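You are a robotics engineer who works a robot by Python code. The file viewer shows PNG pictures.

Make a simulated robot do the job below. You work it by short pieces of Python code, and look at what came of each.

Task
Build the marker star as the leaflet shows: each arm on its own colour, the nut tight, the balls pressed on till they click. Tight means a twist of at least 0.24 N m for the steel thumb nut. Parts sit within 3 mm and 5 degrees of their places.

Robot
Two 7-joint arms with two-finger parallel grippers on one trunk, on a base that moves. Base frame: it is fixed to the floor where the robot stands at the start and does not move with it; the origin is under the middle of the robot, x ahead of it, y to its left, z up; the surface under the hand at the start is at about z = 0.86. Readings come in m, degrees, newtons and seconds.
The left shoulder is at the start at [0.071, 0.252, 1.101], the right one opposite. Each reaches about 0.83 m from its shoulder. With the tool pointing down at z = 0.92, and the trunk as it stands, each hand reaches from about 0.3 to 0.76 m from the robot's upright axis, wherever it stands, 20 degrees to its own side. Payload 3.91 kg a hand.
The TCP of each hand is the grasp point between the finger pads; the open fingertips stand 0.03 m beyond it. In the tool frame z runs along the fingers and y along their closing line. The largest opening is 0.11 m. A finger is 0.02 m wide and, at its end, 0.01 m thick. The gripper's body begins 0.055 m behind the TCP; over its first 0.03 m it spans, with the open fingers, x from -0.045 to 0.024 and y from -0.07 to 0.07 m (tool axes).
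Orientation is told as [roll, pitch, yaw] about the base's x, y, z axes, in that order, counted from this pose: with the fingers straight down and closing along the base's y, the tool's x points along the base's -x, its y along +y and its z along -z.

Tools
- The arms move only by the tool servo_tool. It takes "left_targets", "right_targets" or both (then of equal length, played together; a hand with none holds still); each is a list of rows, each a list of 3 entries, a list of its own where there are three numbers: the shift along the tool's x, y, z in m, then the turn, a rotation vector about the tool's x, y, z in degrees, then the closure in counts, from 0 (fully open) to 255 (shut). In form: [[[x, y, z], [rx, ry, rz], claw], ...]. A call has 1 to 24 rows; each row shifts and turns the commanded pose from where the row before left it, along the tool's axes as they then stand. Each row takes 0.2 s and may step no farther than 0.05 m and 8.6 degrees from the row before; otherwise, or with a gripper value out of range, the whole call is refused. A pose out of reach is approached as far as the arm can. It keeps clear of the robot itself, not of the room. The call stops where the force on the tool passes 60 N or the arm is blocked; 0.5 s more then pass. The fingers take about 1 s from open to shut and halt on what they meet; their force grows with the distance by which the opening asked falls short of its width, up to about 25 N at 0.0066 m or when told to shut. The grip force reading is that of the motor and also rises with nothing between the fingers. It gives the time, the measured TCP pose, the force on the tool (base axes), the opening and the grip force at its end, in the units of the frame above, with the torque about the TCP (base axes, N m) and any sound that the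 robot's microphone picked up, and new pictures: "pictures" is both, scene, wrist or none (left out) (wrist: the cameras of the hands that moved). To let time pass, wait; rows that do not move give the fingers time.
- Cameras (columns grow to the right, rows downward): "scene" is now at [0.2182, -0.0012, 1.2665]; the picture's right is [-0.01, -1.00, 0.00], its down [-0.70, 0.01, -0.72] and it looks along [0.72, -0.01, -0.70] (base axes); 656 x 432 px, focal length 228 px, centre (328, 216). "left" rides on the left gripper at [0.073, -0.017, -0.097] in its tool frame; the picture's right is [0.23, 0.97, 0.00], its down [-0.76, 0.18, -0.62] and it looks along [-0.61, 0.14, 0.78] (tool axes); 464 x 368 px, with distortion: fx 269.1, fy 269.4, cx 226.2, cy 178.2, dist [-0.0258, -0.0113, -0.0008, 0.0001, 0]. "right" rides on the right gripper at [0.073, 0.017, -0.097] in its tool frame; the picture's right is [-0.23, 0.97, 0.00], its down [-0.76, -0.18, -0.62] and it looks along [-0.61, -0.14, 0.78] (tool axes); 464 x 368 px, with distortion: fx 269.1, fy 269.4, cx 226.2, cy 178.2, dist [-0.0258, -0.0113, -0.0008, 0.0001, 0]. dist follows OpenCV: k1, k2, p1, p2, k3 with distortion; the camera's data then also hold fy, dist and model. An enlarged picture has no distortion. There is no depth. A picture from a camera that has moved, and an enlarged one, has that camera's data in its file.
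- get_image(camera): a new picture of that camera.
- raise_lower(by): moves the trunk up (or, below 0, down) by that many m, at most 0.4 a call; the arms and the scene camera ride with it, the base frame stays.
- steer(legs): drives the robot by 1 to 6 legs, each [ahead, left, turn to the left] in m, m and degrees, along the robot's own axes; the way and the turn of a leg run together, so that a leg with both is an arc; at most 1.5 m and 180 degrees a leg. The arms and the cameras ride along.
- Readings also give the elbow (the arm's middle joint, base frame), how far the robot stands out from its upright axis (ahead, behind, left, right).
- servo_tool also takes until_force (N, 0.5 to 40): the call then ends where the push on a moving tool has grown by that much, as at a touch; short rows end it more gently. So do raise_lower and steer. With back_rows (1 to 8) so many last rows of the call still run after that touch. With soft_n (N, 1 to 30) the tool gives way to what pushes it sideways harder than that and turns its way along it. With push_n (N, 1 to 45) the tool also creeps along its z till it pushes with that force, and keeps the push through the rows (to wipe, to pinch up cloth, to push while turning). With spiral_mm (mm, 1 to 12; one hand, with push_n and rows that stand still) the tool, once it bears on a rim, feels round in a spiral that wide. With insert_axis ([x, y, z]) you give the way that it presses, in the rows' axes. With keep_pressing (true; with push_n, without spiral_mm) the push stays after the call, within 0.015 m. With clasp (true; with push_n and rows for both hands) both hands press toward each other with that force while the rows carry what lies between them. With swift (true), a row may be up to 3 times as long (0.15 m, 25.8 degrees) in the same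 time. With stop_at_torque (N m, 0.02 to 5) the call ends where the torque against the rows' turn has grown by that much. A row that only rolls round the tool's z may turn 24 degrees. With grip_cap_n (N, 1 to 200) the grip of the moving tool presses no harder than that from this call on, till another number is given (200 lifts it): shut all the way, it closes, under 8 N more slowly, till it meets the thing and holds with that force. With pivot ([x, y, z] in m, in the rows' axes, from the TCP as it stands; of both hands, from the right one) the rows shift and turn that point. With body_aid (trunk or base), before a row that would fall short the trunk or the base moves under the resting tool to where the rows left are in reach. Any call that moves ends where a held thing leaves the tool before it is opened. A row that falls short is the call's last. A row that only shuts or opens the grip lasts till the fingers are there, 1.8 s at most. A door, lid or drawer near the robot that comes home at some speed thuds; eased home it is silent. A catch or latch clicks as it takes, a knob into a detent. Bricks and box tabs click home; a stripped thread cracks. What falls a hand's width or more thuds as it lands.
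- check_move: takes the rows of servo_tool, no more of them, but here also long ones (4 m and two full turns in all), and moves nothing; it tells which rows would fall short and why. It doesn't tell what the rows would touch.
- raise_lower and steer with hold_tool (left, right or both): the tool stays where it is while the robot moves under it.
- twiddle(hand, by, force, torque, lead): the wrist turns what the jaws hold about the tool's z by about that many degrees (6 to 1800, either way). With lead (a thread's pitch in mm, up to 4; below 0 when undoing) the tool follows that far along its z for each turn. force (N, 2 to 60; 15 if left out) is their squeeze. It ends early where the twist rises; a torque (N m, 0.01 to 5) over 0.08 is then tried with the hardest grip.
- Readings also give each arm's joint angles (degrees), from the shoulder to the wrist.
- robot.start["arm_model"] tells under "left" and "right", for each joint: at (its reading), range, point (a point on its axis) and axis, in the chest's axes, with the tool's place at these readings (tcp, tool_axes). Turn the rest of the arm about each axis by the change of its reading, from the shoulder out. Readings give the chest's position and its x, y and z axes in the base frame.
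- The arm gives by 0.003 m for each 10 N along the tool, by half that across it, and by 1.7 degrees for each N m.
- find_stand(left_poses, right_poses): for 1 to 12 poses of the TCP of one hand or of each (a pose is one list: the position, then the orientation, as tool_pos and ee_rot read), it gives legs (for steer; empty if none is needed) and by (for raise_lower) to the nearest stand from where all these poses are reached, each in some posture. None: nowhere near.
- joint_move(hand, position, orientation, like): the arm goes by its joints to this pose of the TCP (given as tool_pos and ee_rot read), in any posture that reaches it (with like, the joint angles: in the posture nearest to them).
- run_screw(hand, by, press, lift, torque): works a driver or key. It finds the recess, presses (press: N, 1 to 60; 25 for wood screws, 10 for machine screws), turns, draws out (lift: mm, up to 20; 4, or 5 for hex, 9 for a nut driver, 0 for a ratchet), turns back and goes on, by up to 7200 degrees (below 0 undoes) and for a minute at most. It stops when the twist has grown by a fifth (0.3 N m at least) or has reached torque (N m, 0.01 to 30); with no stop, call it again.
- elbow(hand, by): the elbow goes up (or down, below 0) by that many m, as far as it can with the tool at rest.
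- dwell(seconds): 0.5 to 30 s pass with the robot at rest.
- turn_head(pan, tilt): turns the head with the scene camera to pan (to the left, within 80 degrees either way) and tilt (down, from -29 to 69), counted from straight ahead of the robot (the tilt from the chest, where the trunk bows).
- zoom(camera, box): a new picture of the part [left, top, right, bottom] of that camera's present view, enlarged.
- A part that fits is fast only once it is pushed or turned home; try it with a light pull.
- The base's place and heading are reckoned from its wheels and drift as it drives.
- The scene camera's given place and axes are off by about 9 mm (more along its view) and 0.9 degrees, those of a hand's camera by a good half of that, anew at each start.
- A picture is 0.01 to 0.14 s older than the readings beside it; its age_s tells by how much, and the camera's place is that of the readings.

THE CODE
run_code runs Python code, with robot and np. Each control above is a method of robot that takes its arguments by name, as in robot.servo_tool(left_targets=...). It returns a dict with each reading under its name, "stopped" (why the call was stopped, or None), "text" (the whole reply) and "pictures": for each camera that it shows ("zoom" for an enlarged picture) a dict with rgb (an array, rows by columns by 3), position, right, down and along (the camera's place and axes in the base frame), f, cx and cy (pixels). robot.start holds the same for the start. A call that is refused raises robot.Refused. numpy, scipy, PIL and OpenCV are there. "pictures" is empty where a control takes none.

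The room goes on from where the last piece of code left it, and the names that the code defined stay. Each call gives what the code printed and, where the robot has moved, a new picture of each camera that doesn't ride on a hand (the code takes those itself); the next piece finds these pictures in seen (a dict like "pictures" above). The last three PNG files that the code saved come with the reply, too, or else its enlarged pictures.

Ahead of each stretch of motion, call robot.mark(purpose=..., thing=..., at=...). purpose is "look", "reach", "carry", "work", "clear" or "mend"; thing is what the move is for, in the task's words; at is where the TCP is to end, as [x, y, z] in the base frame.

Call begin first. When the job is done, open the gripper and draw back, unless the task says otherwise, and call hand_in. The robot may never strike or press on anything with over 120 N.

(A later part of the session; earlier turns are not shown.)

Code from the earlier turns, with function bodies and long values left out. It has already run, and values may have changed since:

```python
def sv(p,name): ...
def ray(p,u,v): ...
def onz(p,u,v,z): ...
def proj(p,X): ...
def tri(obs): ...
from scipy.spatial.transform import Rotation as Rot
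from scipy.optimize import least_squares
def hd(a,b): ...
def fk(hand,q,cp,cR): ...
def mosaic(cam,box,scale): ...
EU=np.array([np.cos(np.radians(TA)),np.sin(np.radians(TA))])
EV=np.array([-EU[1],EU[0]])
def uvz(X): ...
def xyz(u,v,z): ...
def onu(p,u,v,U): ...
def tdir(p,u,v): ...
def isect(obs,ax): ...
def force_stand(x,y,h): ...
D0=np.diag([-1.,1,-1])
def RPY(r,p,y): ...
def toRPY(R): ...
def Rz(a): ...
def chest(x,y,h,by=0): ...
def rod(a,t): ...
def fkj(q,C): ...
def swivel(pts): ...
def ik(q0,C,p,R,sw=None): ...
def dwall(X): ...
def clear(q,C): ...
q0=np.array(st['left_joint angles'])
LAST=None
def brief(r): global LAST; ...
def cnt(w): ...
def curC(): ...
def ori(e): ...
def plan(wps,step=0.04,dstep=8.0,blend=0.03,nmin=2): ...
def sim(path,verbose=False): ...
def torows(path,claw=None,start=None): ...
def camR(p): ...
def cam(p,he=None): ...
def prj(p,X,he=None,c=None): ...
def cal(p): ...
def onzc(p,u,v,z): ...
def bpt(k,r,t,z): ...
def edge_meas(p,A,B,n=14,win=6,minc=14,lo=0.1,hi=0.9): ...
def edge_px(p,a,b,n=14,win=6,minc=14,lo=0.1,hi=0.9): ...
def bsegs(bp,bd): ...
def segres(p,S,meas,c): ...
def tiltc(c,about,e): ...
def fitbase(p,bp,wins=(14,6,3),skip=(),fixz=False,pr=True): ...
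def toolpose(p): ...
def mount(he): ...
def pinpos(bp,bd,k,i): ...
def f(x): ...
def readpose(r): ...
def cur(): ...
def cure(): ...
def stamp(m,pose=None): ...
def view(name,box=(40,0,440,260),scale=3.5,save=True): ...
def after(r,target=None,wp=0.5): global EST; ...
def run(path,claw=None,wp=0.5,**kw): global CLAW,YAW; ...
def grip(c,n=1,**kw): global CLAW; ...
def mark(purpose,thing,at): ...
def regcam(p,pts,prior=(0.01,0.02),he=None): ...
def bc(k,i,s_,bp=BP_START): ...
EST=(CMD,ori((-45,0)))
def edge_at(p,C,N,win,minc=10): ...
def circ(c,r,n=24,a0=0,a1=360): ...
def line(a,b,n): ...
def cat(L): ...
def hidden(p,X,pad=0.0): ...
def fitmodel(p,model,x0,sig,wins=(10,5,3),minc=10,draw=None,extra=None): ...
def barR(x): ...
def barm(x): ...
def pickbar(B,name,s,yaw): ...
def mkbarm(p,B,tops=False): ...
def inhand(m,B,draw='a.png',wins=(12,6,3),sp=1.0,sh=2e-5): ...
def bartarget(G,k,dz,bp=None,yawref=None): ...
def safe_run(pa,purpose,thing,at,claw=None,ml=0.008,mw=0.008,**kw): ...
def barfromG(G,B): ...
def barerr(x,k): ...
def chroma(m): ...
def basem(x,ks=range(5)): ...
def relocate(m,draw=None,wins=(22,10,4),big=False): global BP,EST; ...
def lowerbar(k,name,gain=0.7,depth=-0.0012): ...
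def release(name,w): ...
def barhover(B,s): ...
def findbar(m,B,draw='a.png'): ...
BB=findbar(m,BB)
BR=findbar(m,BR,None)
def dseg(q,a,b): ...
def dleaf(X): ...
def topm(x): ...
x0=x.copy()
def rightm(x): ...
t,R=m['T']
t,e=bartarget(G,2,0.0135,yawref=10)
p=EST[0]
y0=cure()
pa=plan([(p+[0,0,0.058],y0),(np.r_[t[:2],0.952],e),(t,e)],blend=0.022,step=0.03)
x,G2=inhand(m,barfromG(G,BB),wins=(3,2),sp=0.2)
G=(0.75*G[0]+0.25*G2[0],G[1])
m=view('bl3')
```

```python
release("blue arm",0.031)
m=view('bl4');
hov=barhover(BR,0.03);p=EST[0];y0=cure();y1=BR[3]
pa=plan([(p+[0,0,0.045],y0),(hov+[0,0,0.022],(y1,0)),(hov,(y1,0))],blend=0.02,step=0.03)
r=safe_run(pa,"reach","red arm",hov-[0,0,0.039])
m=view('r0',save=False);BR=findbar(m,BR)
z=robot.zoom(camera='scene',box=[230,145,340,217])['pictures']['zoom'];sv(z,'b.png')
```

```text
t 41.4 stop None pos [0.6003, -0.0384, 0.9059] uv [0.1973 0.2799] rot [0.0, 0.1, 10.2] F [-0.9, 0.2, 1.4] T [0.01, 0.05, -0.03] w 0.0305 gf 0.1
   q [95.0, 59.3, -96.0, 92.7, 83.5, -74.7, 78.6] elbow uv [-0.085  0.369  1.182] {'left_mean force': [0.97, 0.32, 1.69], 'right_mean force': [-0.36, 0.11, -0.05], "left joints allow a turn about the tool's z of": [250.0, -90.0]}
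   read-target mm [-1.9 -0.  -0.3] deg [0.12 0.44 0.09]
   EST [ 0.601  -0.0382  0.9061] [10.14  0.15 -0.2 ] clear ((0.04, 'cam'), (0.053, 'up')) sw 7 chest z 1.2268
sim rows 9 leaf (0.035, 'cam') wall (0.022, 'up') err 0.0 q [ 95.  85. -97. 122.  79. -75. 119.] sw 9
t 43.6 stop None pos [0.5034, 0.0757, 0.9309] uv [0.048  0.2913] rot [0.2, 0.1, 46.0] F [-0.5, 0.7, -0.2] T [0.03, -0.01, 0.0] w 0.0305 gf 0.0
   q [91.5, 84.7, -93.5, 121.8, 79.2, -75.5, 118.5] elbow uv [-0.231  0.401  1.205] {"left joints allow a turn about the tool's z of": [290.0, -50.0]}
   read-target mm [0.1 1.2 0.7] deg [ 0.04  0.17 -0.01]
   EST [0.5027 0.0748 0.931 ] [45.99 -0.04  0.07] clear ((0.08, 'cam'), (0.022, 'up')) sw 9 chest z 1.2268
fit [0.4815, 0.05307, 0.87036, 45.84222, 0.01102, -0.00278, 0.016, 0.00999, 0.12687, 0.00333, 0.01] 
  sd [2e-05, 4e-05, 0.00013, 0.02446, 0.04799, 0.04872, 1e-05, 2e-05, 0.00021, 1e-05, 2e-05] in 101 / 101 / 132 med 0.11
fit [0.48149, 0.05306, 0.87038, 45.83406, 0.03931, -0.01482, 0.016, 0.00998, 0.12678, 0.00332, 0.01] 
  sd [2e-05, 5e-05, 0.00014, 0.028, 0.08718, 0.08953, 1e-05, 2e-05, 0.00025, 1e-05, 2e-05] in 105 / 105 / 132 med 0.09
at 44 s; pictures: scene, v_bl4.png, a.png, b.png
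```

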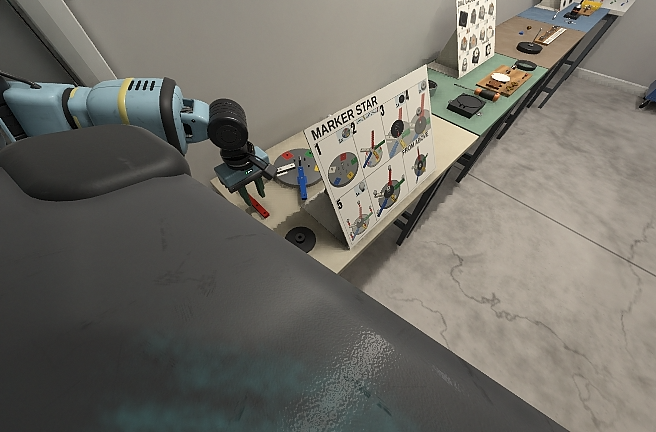

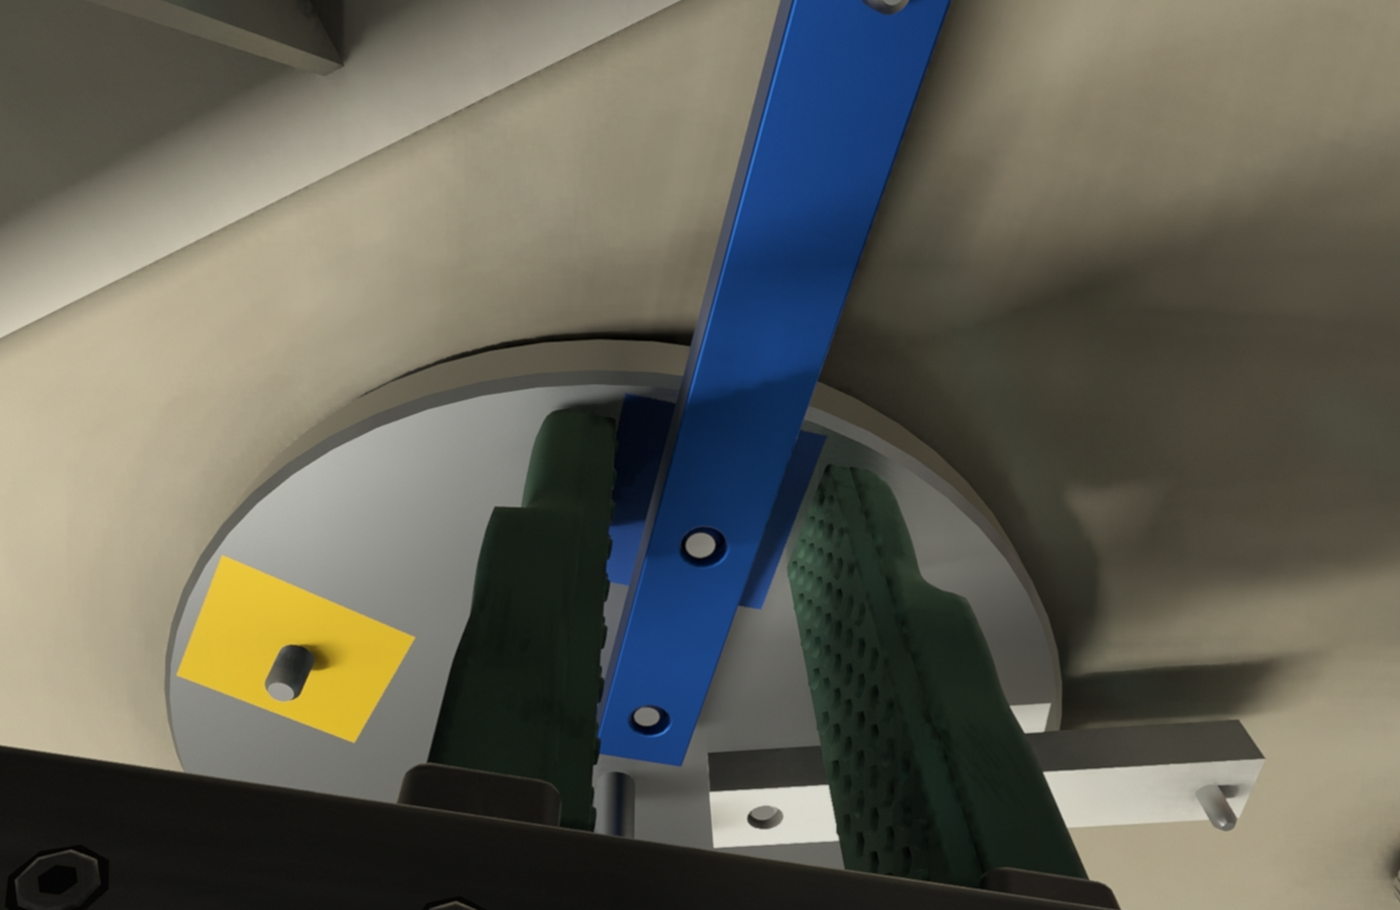

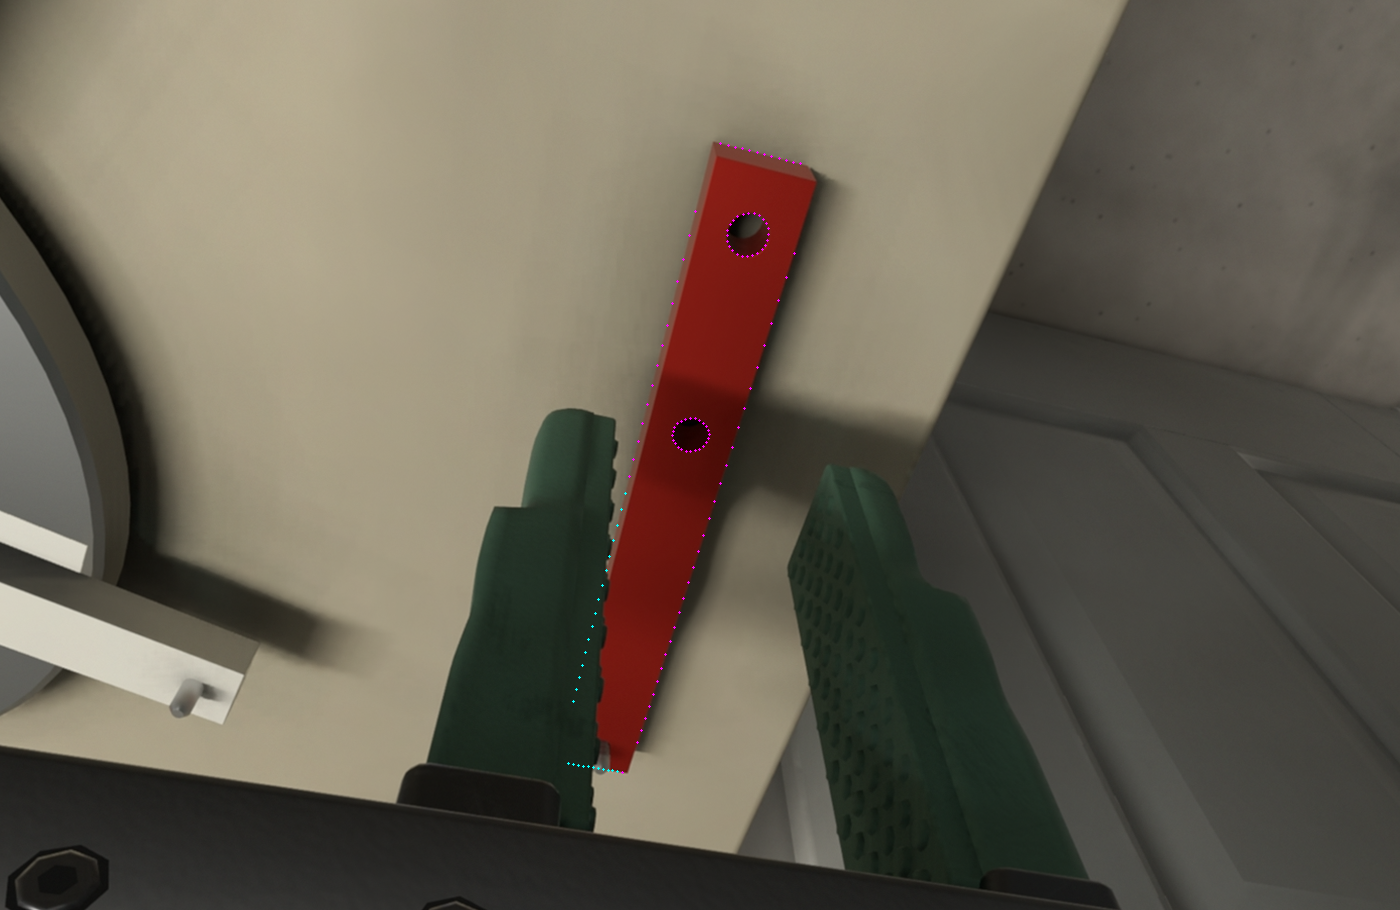

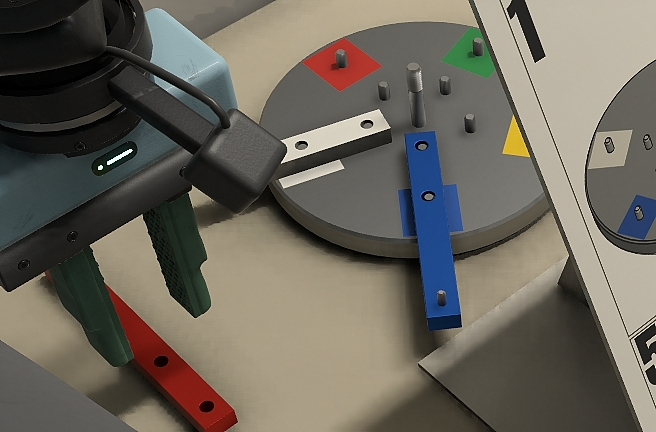

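```python
BR[4:]=[0,0,0.016,0.010,0.127,0.00333,0.010]
r=pickbar(BR,"red arm",0.034,BR[3])
m=view('r1',save=False);x,G=inhand(m,BR,sp=0.1,wins=(12,6,3),draw=None)
t,e=bartarget(G,0,0.0135);p=EST[0];y0=cure()
pa=plan([(p+[0,0,0.064],y0),(np.r_[t[:2]-0.05*EU-0.01*EV,0.955],e),(np.r_[t[:2],0.95],e),(t,e)],blend=0.022,step=0.03)
r=safe_run(pa,"carry","red arm",bartarget(G,0,0)[0])
m=view('r2',save=False);relocate(m,'b.png');barerr(barfromG(G,BR),0)
x,G2=inhand(m,barfromG(G,BR),wins=(3,2),sp=0.2);barerr(x,0)
```

```text
t 44.9 stop None pos [0.5063, 0.0772, 0.8917] uv [0.049  0.2944] rot [0.2, 0.1, 46.0] F [0.3, 0.3, 1.3] T [0.0, -0.01, 0.01] w 0.0305 gf 0.1
   q [87.2, 82.5, -95.6, 118.4, 75.8, -70.1, 118.2] elbow uv [-0.217  0.401  1.196] {"left joints allow a turn about the tool's z of": [290.0, -50.0]}
   read-target mm [ 1.  -0.5  0.4] deg [0.1  0.24 0.16]
   EST [0.5057 0.0772 0.8918] [45.91 -0.05  0.12] clear ((0.098, 'cam'), (0.023, 'up')) sw 12 chest z 1.2268
t 45.7 stop None pos [0.5063, 0.0772, 0.8918] uv [0.049  0.2944] rot [0.2, 0.1, 46.0] F [0.4, 0.4, 0.7] T [0.01, -0.01, -0.01] w 0.0157 gf 24.8
   q [87.2, 82.5, -95.6, 118.4, 75.8, -70.1, 118.2] elbow uv [-0.217  0.401  1.196] {'left_mean force': [-0.32, -0.16, 0.14], 'right_mean force': [0.03, -0.1, 0.1], "left joints allow a turn about the tool's z of": [290.0, -50.0]}
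   read-target mm [ 0.5 -0.2  0.3] deg [0.05 0.11 0.08]
   EST [0.5059 0.0771 0.8919] [45.94 -0.06  0.16] clear ((0.098, 'cam'), (0.023, 'up')) sw 12 chest z 1.2268
fit [0.48214, 0.05215, 0.86965, 46.45613, 0.07713, 0.11667, 0.016, 0.00999, 0.127, 0.00335, 0.01] 
  sd [2e-05, 4e-05, 0.00011, 0.04032, 0.08214, 0.14973, 1e-05, 2e-05, 2e-05, 1e-05, 2e-05] in 73 / 73 / 132 med 0.13
fit [0.48213, 0.05217, 0.86961, 46.43492, 0.12239, 0.04587, 0.016, 0.01, 0.127, 0.00335, 0.01] 
  sd [2e-05, 4e-05, 0.0001, 0.03844, 0.07255, 0.14172, 1e-05, 2e-05, 2e-05, 1e-05, 2e-05] in 91 / 91 / 174 med 0.13
in hand [ 0.0344 -0.0004  0.0223] [-0.12 -0.18  0.5 ]
sim rows 12 leaf (0.07, 'cam') wall (0.022, 'up') err 0.0 q [ 93.  55. -89.  65.  88. -79.  89.] sw 4
t 48.5 stop None pos [0.7104, 0.0185, 0.9216] uv [0.2343 0.3982] rot [0.0, 0.0, 45.5] F [-0.5, 0.1, -0.3] T [-0.04, 0.01, 0.02] w 0.0157 gf 24.5
   q [96.0, 55.3, -92.8, 65.0, 89.4, -77.3, 89.1] elbow uv [-0.064  0.359  1.178] {"left joints allow a turn about the tool's z of": [260.0, -80.0]}
   read-target mm [0.  0.1 0.7] deg [ 0.08 -0.15 -0.27]
   EST [0.7098 0.0181 0.9218] [45.59 -0.1   0.09] clear ((0.131, 'cam'), (0.057, 'fore')) sw 7 chest z 1.226
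fit [0.66643, -0.02701, 0.87587, 46.51686, 0.00472, 0.00424] 
  sd [4e-05, 5e-05, 0.00012, 0.04366, 0.04814, 0.04843] in 44 / 49 / 224 med 0.17
fit [0.66629, -0.02694, 0.8766, 46.45412, -0.10115, 0.1697] 
  sd [3e-05, 2e-05, 8e-05, 0.01807, 0.12682, 0.10215] in 82 / 86 / 280 med 0.17
base change [-0.14  0.18  0.65  0.23]
hole errors mm (radial, across, height) [[0.14, -0.28, 13.03], [0.14, -0.52, 13.2]]
fit [0.68595, -0.00664, 0.8993, 45.99764, 0.40666, 0.01098, 0.016, 0.01, 0.127, 0.00335, 0.01] 
  sd [2e-05, 5e-05, 0.00013, 0.0468, 0.11696, 0.14848, 1e-05, 2e-05, 2e-05, 1e-05, 2e-05] in 72 / 73 / 132 med 0.2
fit [0.68596, -0.00667, 0.89936, 46.01735, 0.34849, 0.0635, 0.016, 0.00999, 0.127, 0.00335, 0.01] 
  sd [2e-05, 4e-05, 0.00012, 0.04309, 0.09222, 0.14304, 1e-05, 2e-05, 2e-05, 1e-05, 2e-05] in 90 / 91 / 174 med 0.18
in hand [ 0.0344 -0.0003  0.0223] [ 0.03 -0.26  0.43]
hole errors mm (radial, across, height) [[0.16, -0.24, 12.97], [0.16, -0.52, 13.19]]
at 49 s; pictures: scene, b.png, a.png
```

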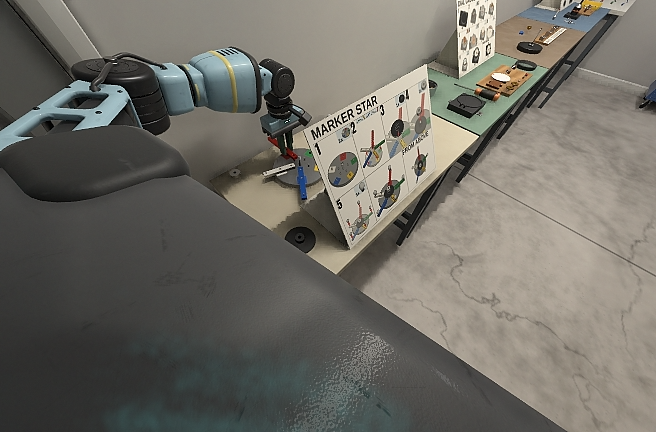

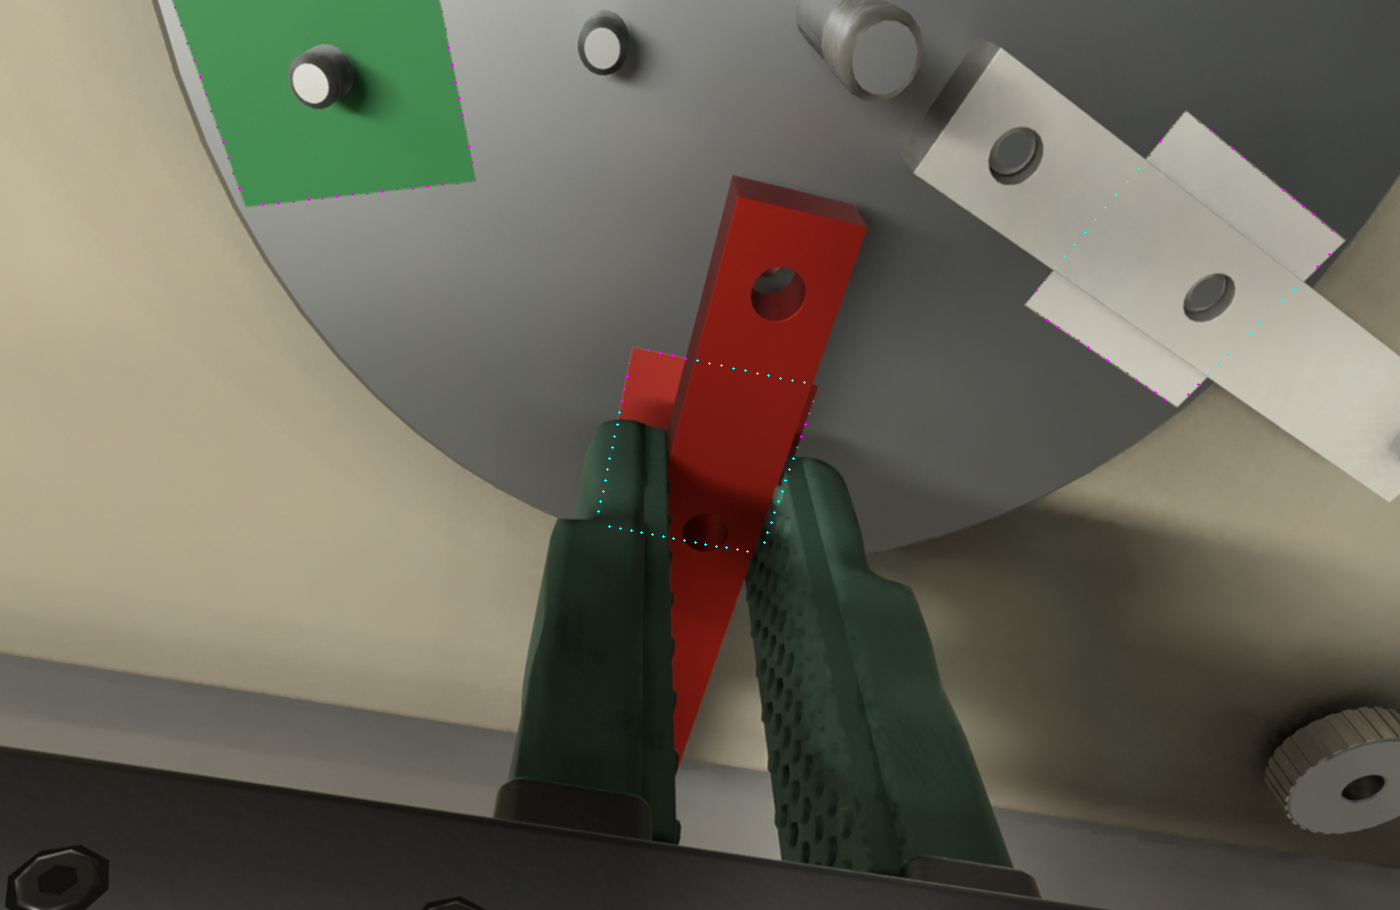

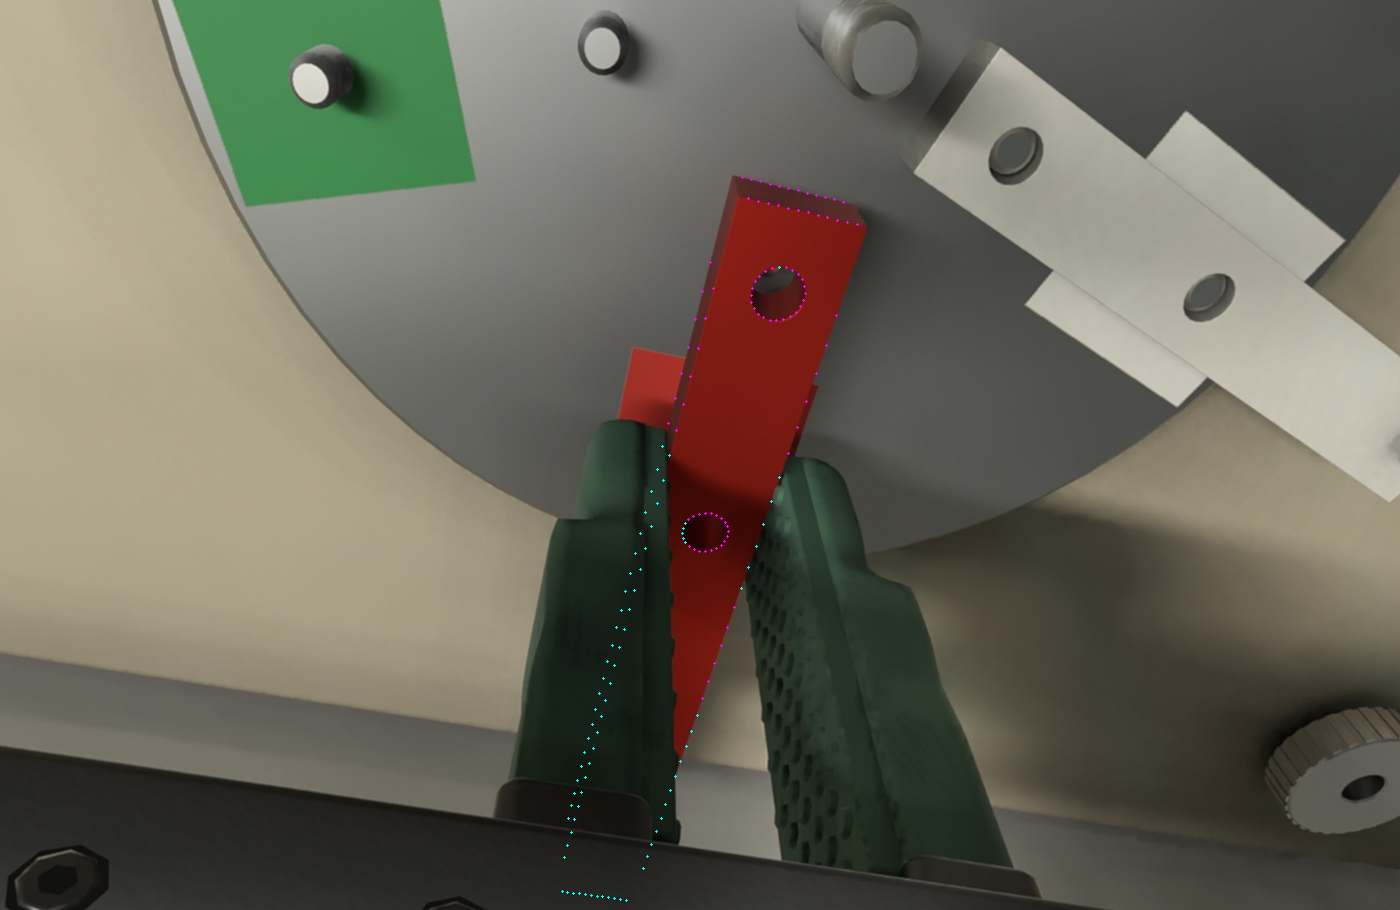

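```python
G=G2
r=lowerbar(0,"red arm",gain=0.8,depth=-0.001)
m=view('r3');relocate(m,wins=(10,4));x,G2=inhand(m,barfromG(G,BR),wins=(6,3),sp=0.5,draw=None);barerr(x,0)
```

```text
t 50.0 stop None pos [0.709, 0.0183, 0.9077] uv [0.2334 0.3971] rot [0.0, -0.1, 45.9] F [0.8, 0.5, 1.7] T [-0.01, 0.02, 0.01] w 0.0157 gf 25.4
   q [94.5, 54.9, -92.7, 64.3, 89.2, -75.8, 89.4] elbow uv [-0.066  0.356  1.173] {"left joints allow a turn about the tool's z of": [260.0, -80.0]}
   read-target mm [-0.9 -0.4  0.1] deg [ 0.15 -0.14 -0.04]
   EST [0.7091 0.0183 0.9076] [45.92 -0.1  -0.02] clear ((0.127, 'cam'), (0.058, 'fore')) sw 7 chest z 1.2261
fit [0.66661, -0.02713, 0.8753, 46.41927, 0.00833, 0.01037] 
  sd [5e-05, 5e-05, 0.00012, 0.04594, 0.0483, 0.0484] in 41 / 43 / 224 med 0.16
fit [0.66654, -0.02698, 0.87565, 46.2824, -0.06488, -0.00887] 
  sd [3e-05, 2e-05, 8e-05, 0.01728, 0.1318, 0.11134] in 77 / 80 / 280 med 0.17
base change [ 0.12 -0.08 -0.79 -0.17]
fit [0.68542, -0.00665, 0.88522, 46.31797, 0.20564, 0.1902, 0.016, 0.01, 0.127, 0.00334, 0.01] 
  sd [2e-05, 5e-05, 0.00013, 0.04415, 0.1292, 0.14547, 1e-05, 2e-05, 2e-05, 1e-05, 2e-05] in 70 / 70 / 132 med 0.09
fit [0.68543, -0.00669, 0.88531, 46.34203, 0.13328, 0.28233, 0.016, 0.00999, 0.127, 0.00333, 0.01] 
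  sd [2e-05, 4e-05, 0.00012, 0.03944, 0.09968, 0.13598, 1e-05, 2e-05, 2e-05, 1e-05, 2e-05] in 91 / 91 / 174 med 0.09
in hand [ 0.0344 -0.0004  0.0223] [ 0.25 -0.2   0.42]
hole errors mm (radial, across, height) [[-0.29, 0.4, -0.29], [-0.29, 0.43, -0.21]]
at 50 s; pictures: scene, v_r3.png
```

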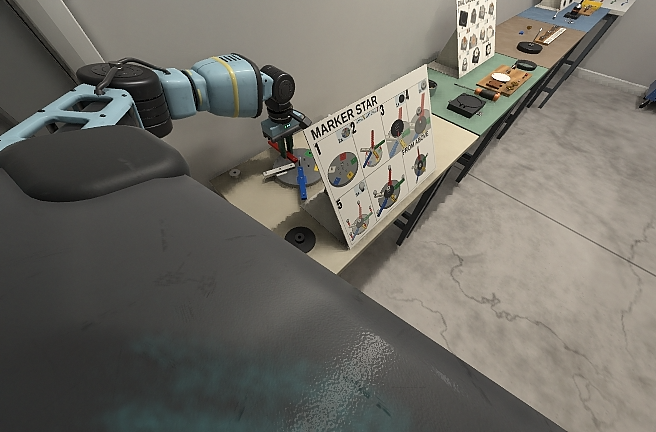

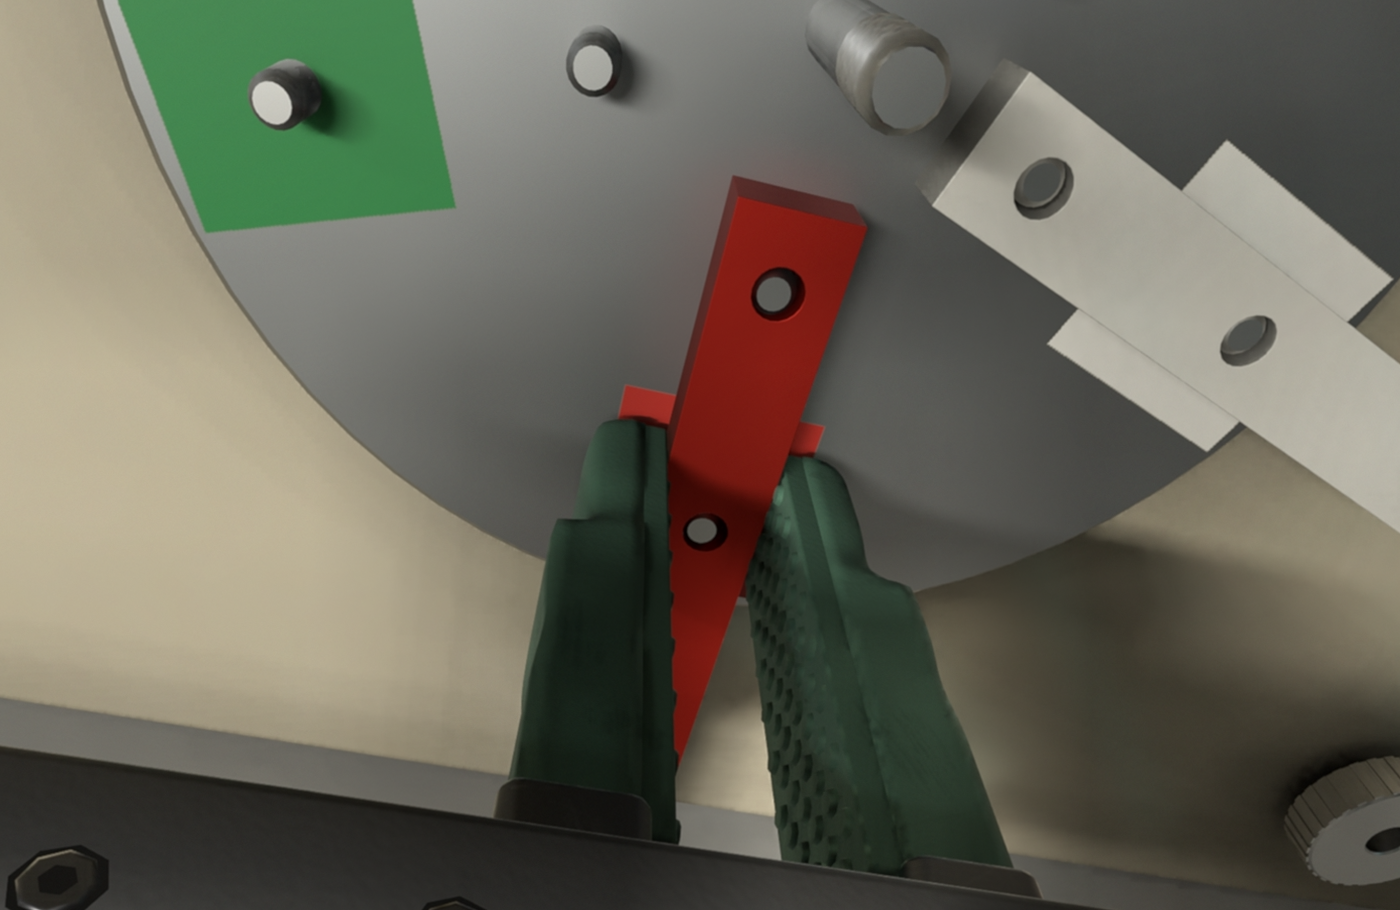

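```python
release("red arm",0.031)
m=view('r4');relocate(m,wins=(10,4));x,G2=inhand(m,barfromG(G,BR),wins=(12,6,3),sp=3,draw=None);barerr(x,0)
for s_ in [(-0.3,-0.45,0),(-0.15,-0.6,0),(-0.45,-0.3,0)]: print(s_,force_stand(*s_))
def chest2(x,y,h):
    X,Y,H=LAST['robot x, y, heading'];c,R=curC();return Rz(h-H)@(c-[X,Y,0])+[x,y,0],Rz(h-H)@R
PP=dict(base=(xyz(0.235,0.39,0.97),40,0),yel=([0.846,-0.099,0.892],30,0),yelp=(xyz(0.27,0.285,0.907),-98,0),grn=([0.789,-0.165,0.892],-136,0),b1=([0.897,-0.113,0.915],-30,-20),b5=([0.775,-0.234,0.915],-60,-20))
for S_ in [(0,-0.044,-66),(0,-0.044,-72),(0,-0.02,-72)]:
    C=chest2(*S_);print(S_,uvz(fkj(q0,C)[2][1]))
    for n,(p,y,pi) in PP.items():
        q,e=ik(np.array([95,70,-90,60,90,-80,0.]),C,np.array(p),RPY(0,pi,y),8);print('  ',n,np.round(q),round(e,1),clear(q,C))
```

```text
t 50.6 stop None pos [0.7095, 0.0181, 0.9064] uv [0.2339 0.3973] rot [0.1, 0.0, 45.8] F [-0.1, -0.1, 0.8] T [0.02, 0.03, 0.0] w 0.0307 gf 0.0
   q [94.4, 54.9, -92.7, 64.4, 89.1, -75.7, 89.5] elbow uv [-0.061  0.359  1.173] {'left_mean force': [0.25, 0.05, 0.64], 'right_mean force': [-0.06, -0.04, 0.45], "left joints allow a turn about the tool's z of": [260.0, -80.0]}
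   read-target mm [-0.  -0.3 -0.9] deg [ 0.06 -0.04 -0.05]
   EST [0.7091 0.0181 0.9073] [45.9  -0.04  0.04] clear ((0.126, 'cam'), (0.058, 'fore')) sw 7 chest z 1.226
fit [0.667, -0.02703, 0.87638, 46.42271, 0.02121, 0.01792] 
  sd [2e-05, 4e-05, 8e-05, 0.03685, 0.04374, 0.04667] in 50 / 57 / 224 med 0.16
fit [0.66696, -0.02689, 0.87672, 46.29123, -0.04893, 0.06537] 
  sd [3e-05, 2e-05, 6e-05, 0.01699, 0.07949, 0.06461] in 90 / 94 / 280 med 0.17
base change [0.46 0.08 1.03 0.01]
fit [0.6827, -0.01013, 0.89663, 46.39021, -8.68192, -0.01281, 0.016, 0.01, 0.127, 0.00334, 0.01] 
  sd [3e-05, 0.00012, 0.00029, 0.07063, 0.23761, 0.18988, 1e-05, 2e-05, 2e-05, 2e-05, 2e-05] in 53 / 56 / 132 med 0.17
fit [0.68264, -0.01004, 0.89647, 46.50828, -9.08578, -0.58884, 0.016, 0.01, 0.127, 0.00334, 0.01] 
  sd [3e-05, 7e-05, 0.00018, 0.02668, 0.07586, 0.12719, 1e-05, 2e-05, 2e-05, 2e-05, 2e-05] in 73 / 77 / 174 med 0.2
in hand [ 0.0387 -0.0006  0.0108] [-0.62  9.13  0.6 ]
hole errors mm (radial, across, height) [[-6.62, 0.2, 9.97], [-7.07, 0.34, 4.28]]
(-0.3, -0.45, 0) legs: None by: None
(-0.15, -0.6, 0) legs: None by: None
(-0.45, -0.3, 0) legs: None by: None
(0, -0.044, -66) [-0.0975  0.0745  1.2203]
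   base [105. 111. -99.  99.  89. -79.  94.] 0.0 ((0.119, 'cam'), (0.015, 'up'))
   yel [ 78.  69. -74.  36.  93. -75.  61.] 0.0 ((0.036, 'up'), (0.032, 'body'))
   yelp [ 132.  101. -133.  104.   81.  -74.  -25.] 0.0 ((0.028, 'body'), (0.038, 'up'))
   grn [ 78.  72. -77.  57.  90. -74. -86.] 0.0 ((0.047, 'up'), (0.079, 'cam'))
   b1 [ 74.  74. -70.  44.  91. -56.   4.] 0.0 ((0.058, 'up'), (-0.007, 'body'))
   b5 [ 77.  77. -76.  73.  87. -55.   2.] 0.0 ((0.021, 'body'), (0.095, 'up'))
(0, -0.044, -72) [-0.0747  0.0603  1.2203]
   base [ 105.  121. -100.  100.   89.  -79.   92.] 0.0 ((0.119, 'cam'), (0.028, 'up'))
   yel [ 52.  79. -48.  43.  92. -75.  63.] 0.0 ((0.035, 'up'), (0.032, 'body'))
   yelp [ 119.  111. -120.  107.   80.  -74.  -27.] 0.0 ((0.028, 'body'), (0.046, 'up'))
   grn [ 49.  80. -46.  63.  89. -74. -85.] 0.0 ((0.043, 'up'), (0.079, 'cam'))
   b1 [ 32.  82. -28.  49.  90. -56.   5.] 0.0 ((0.054, 'up'), (-0.007, 'body'))
   b5 [ 26.  84. -24.  78.  86. -54.   2.] 0.0 ((0.021, 'body'), (0.093, 'up'))
(0, -0.02, -72) [-0.0917  0.0772  1.2203]
   base [ 105.  118. -100.  100.   89.  -79.   95.] 0.0 ((0.119, 'cam'), (0.012, 'up'))
   yel [ 63.  76. -59.  40.  93. -75.  63.] 0.0 ((0.043, 'up'), (0.032, 'body'))
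   yelp [ 122.  107. -123.  106.   81.  -74.  -25.] 0.0 ((0.028, 'body'), (0.034, 'up'))
   grn [ 63.  78. -61.  60.  90. -74. -84.] 0.0 ((0.05, 'up'), (0.079, 'cam'))
   b1 [ 50.  80. -46.  47.  90. -56.   6.] 0.0 ((0.064, 'up'), (-0.007, 'body'))
   b5 [ 53.  82. -52.  75.  86. -55.   3.] 0.0 ((0.021, 'body'), (0.089, 'up'))
at 51 s; pictures: scene, v_r4.png
```

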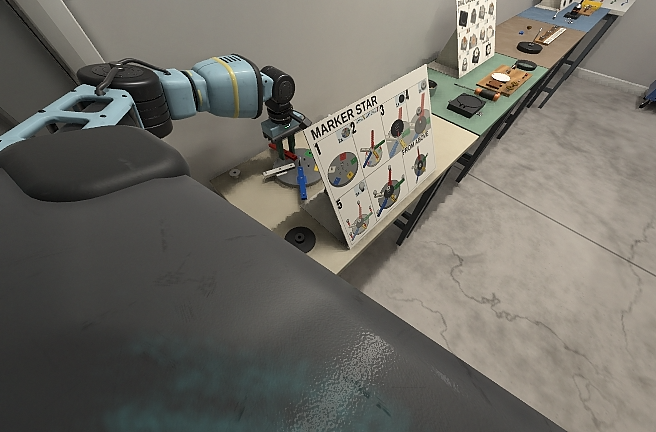

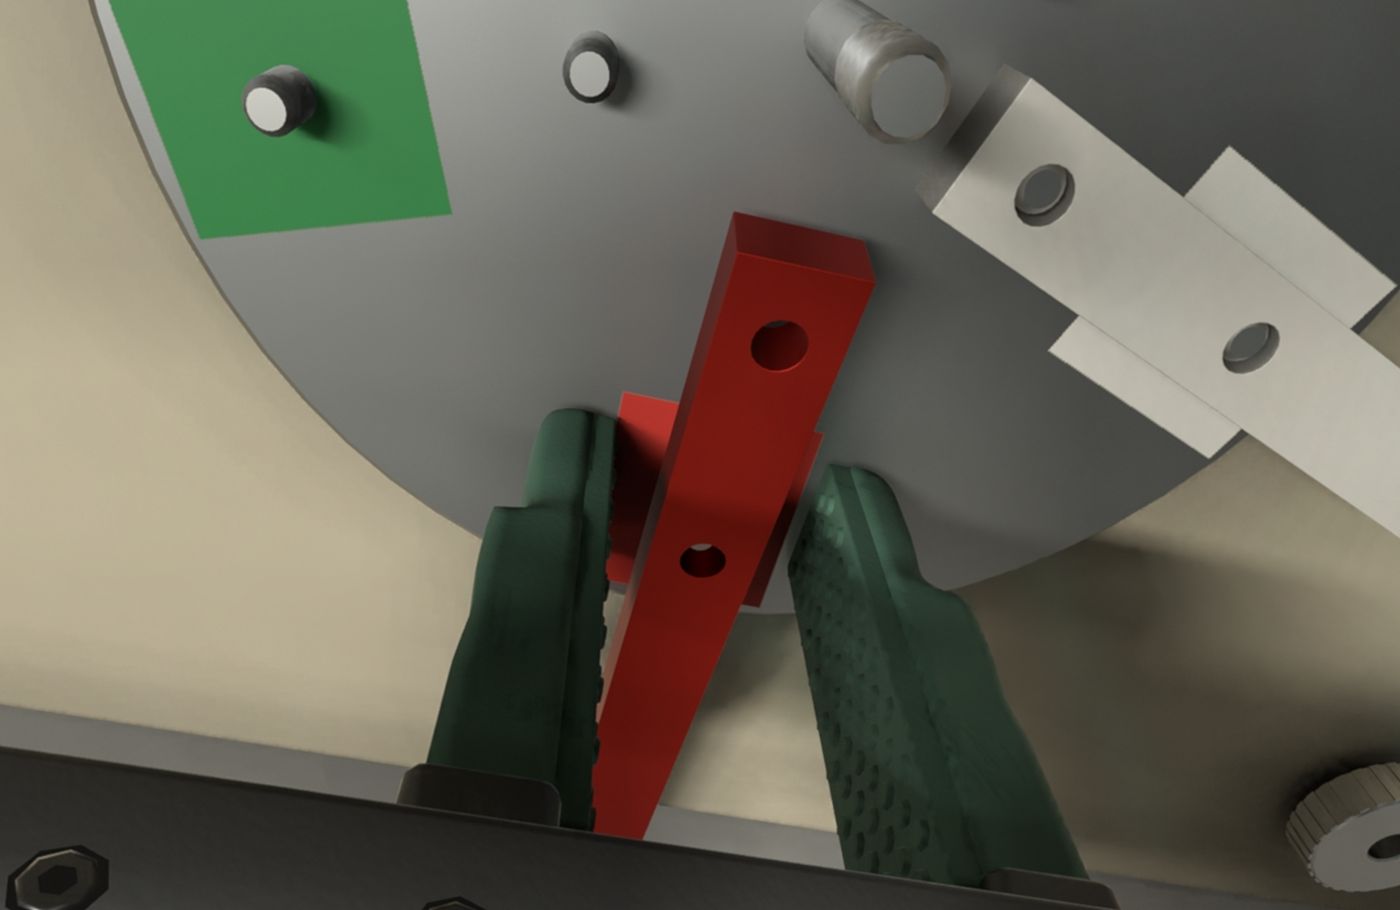

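```python
pts=[([0,0,0],(779.5,345.5)),([0.036,0,0],(702.5,560)),([-0.01,-0.008,0],(736,253)),([-0.01,0.008,0],(875,283)),([-0.01,-0.008,-0.01],(733,212)),([-0.01,0.008,-0.01],(864,240))]
x0=barfromG(G,BR)
s=least_squares(lambda y:np.r_[np.concatenate([prj(m,y[:3]+barR(y)@X)[0]-uv for X,uv in pts]),y[5]*3],x0[:6],x_scale=[1e-3]*3+[1]*3);print(s.x,np.round(s.fun,1))
x,G2=inhand(m,np.r_[s.x,BR[6:]],wins=(5,3),sp=3);barerr(x,0)
z=robot.zoom(camera='scene',box=[250,135,330,190])['pictures']['zoom'];sv(z,'b.png')
```

```text
[ 0.6874 -0.0049  0.8949 46.8222 -9.3774 -0.2115] [-1.   0.9  0.8 -0.1  0.  -0.6 -0.2 -0.   0.5 -0.8  0.   0.7 -0.6]
fit [0.6873, -0.00501, 0.89504, 46.4646, -8.90945, -0.69584, 0.016, 0.00999, 0.127, 0.00333, 0.01] 
  sd [2e-05, 6e-05, 0.00015, 0.03548, 0.11286, 0.13658, 1e-05, 2e-05, 2e-05, 1e-05, 2e-05] in 103 / 104 / 132 med 0.18
fit [0.68729, -0.00494, 0.89484, 46.43409, -8.73548, -0.98978, 0.016, 0.01001, 0.127, 0.00333, 0.00999] 
  sd [2e-05, 5e-05, 0.00013, 0.02992, 0.08933, 0.11522, 1e-05, 2e-05, 2e-05, 1e-05, 2e-05] in 131 / 132 / 174 med 0.19
in hand [ 0.0318 -0.0004  0.0124] [-1.02  8.78  0.53]
hole errors mm (radial, across, height) [[0.35, 0.3, 8.33], [-0.07, 0.38, 2.86]]
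at 51 s; pictures: a.png, b.png
```

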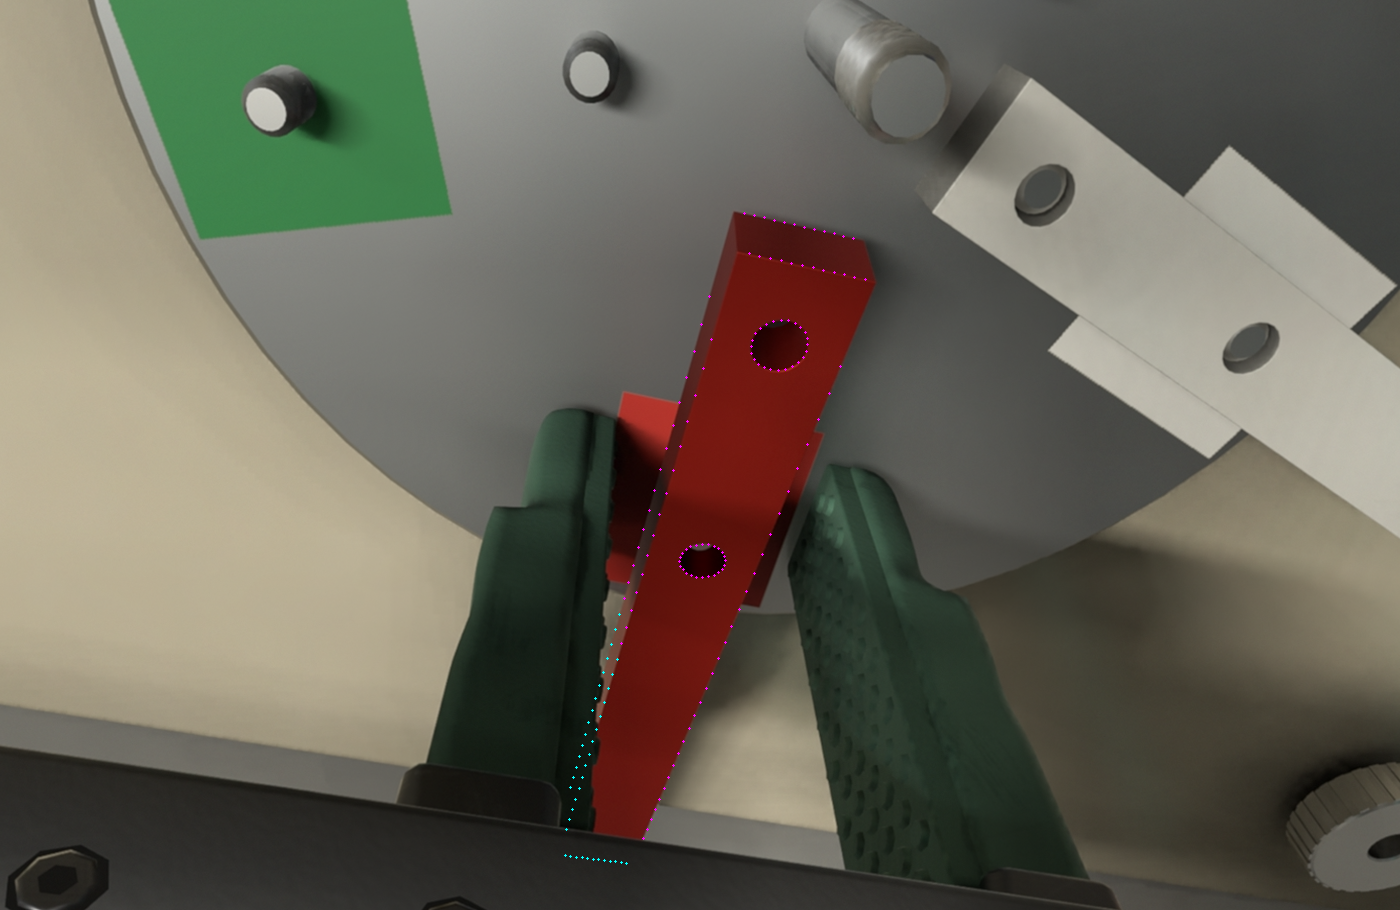

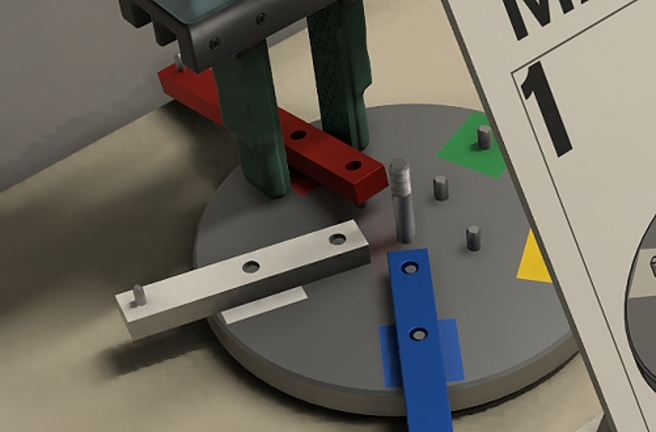

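```python
X,Y,H=LAST['robot x, y, heading']
def force_rel(a,l,t):
    p=Rz(H)@[a,l,0]+[X,Y,0];return np.round(p[:2],3),force_stand(p[0],p[1],H+t)
for s_ in [(0,-0.45,0),(-0.15,-0.45,0),(-0.3,-0.3,0),(0,0.075,-30),(0,0,-30),(0,0.075,-60)]: print(s_,force_rel(*s_))
m=view('r5',save=False);relocate(m,wins=(10,4));x,G2=inhand(m,x,wins=(5,3),sp=3);barerr(x,0);RED_T=x.copy()
```

```text
(0, -0.45, 0) (array([-0.266, -0.458]), 'legs: [[0.0, -0.45, 0.0]] by: -0.1')
(-0.15, -0.45, 0) (array([-0.391, -0.375]), 'legs: [[-0.15, -0.45, 0.0]] by: -0.1')
(-0.3, -0.3, 0) (array([-0.432, -0.167]), 'legs: [[-0.3, -0.3, 0.0]] by: -0.1')
(0, 0.075, -30) (array([ 0.026, -0.022]), 'legs: None by: None')
(0, 0, -30) (array([-0.016, -0.084]), 'legs: [[0.0, 0.0, -30.0]] by: -0.1')
(0, 0.075, -60) (array([ 0.026, -0.022]), 'legs: None by: None')
fit [0.66702, -0.027, 0.87637, 46.41414, 0.01984, 0.01572] 
  sd [2e-05, 4e-05, 8e-05, 0.03709, 0.04376, 0.04668] in 50 / 57 / 224 med 0.16
fit [0.66699, -0.02686, 0.87664, 46.28849, -0.01371, 0.00304] 
  sd [3e-05, 2e-05, 6e-05, 0.01706, 0.08077, 0.06527] in 90 / 94 / 280 med 0.18
base change [-0.    0.01 -0.01 -0.  ]
fit [0.68729, -0.00495, 0.89491, 46.44539, -8.80934, -1.08473, 0.016, 0.01, 0.127, 0.00333, 0.00999] 
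  sd [2e-05, 6e-05, 0.00015, 0.03556, 0.11245, 0.13226, 1e-05, 2e-05, 2e-05, 1e-05, 2e-05] in 102 / 104 / 132 med 0.15
fit [0.68729, -0.00492, 0.8948, 46.43136, -8.70465, -1.1359, 0.016, 0.01001, 0.127, 0.00333, 0.00999] 
  sd [2e-05, 5e-05, 0.00013, 0.03007, 0.08869, 0.11456, 1e-05, 2e-05, 2e-05, 1e-05, 2e-05] in 131 / 132 / 174 med 0.18
in hand [ 0.0318 -0.0004  0.0124] [-1.17  8.76  0.53]
hole errors mm (radial, across, height) [[0.36, 0.28, 8.29], [-0.05, 0.37, 2.85]]
at 51 s; pictures: scene, a.png
```

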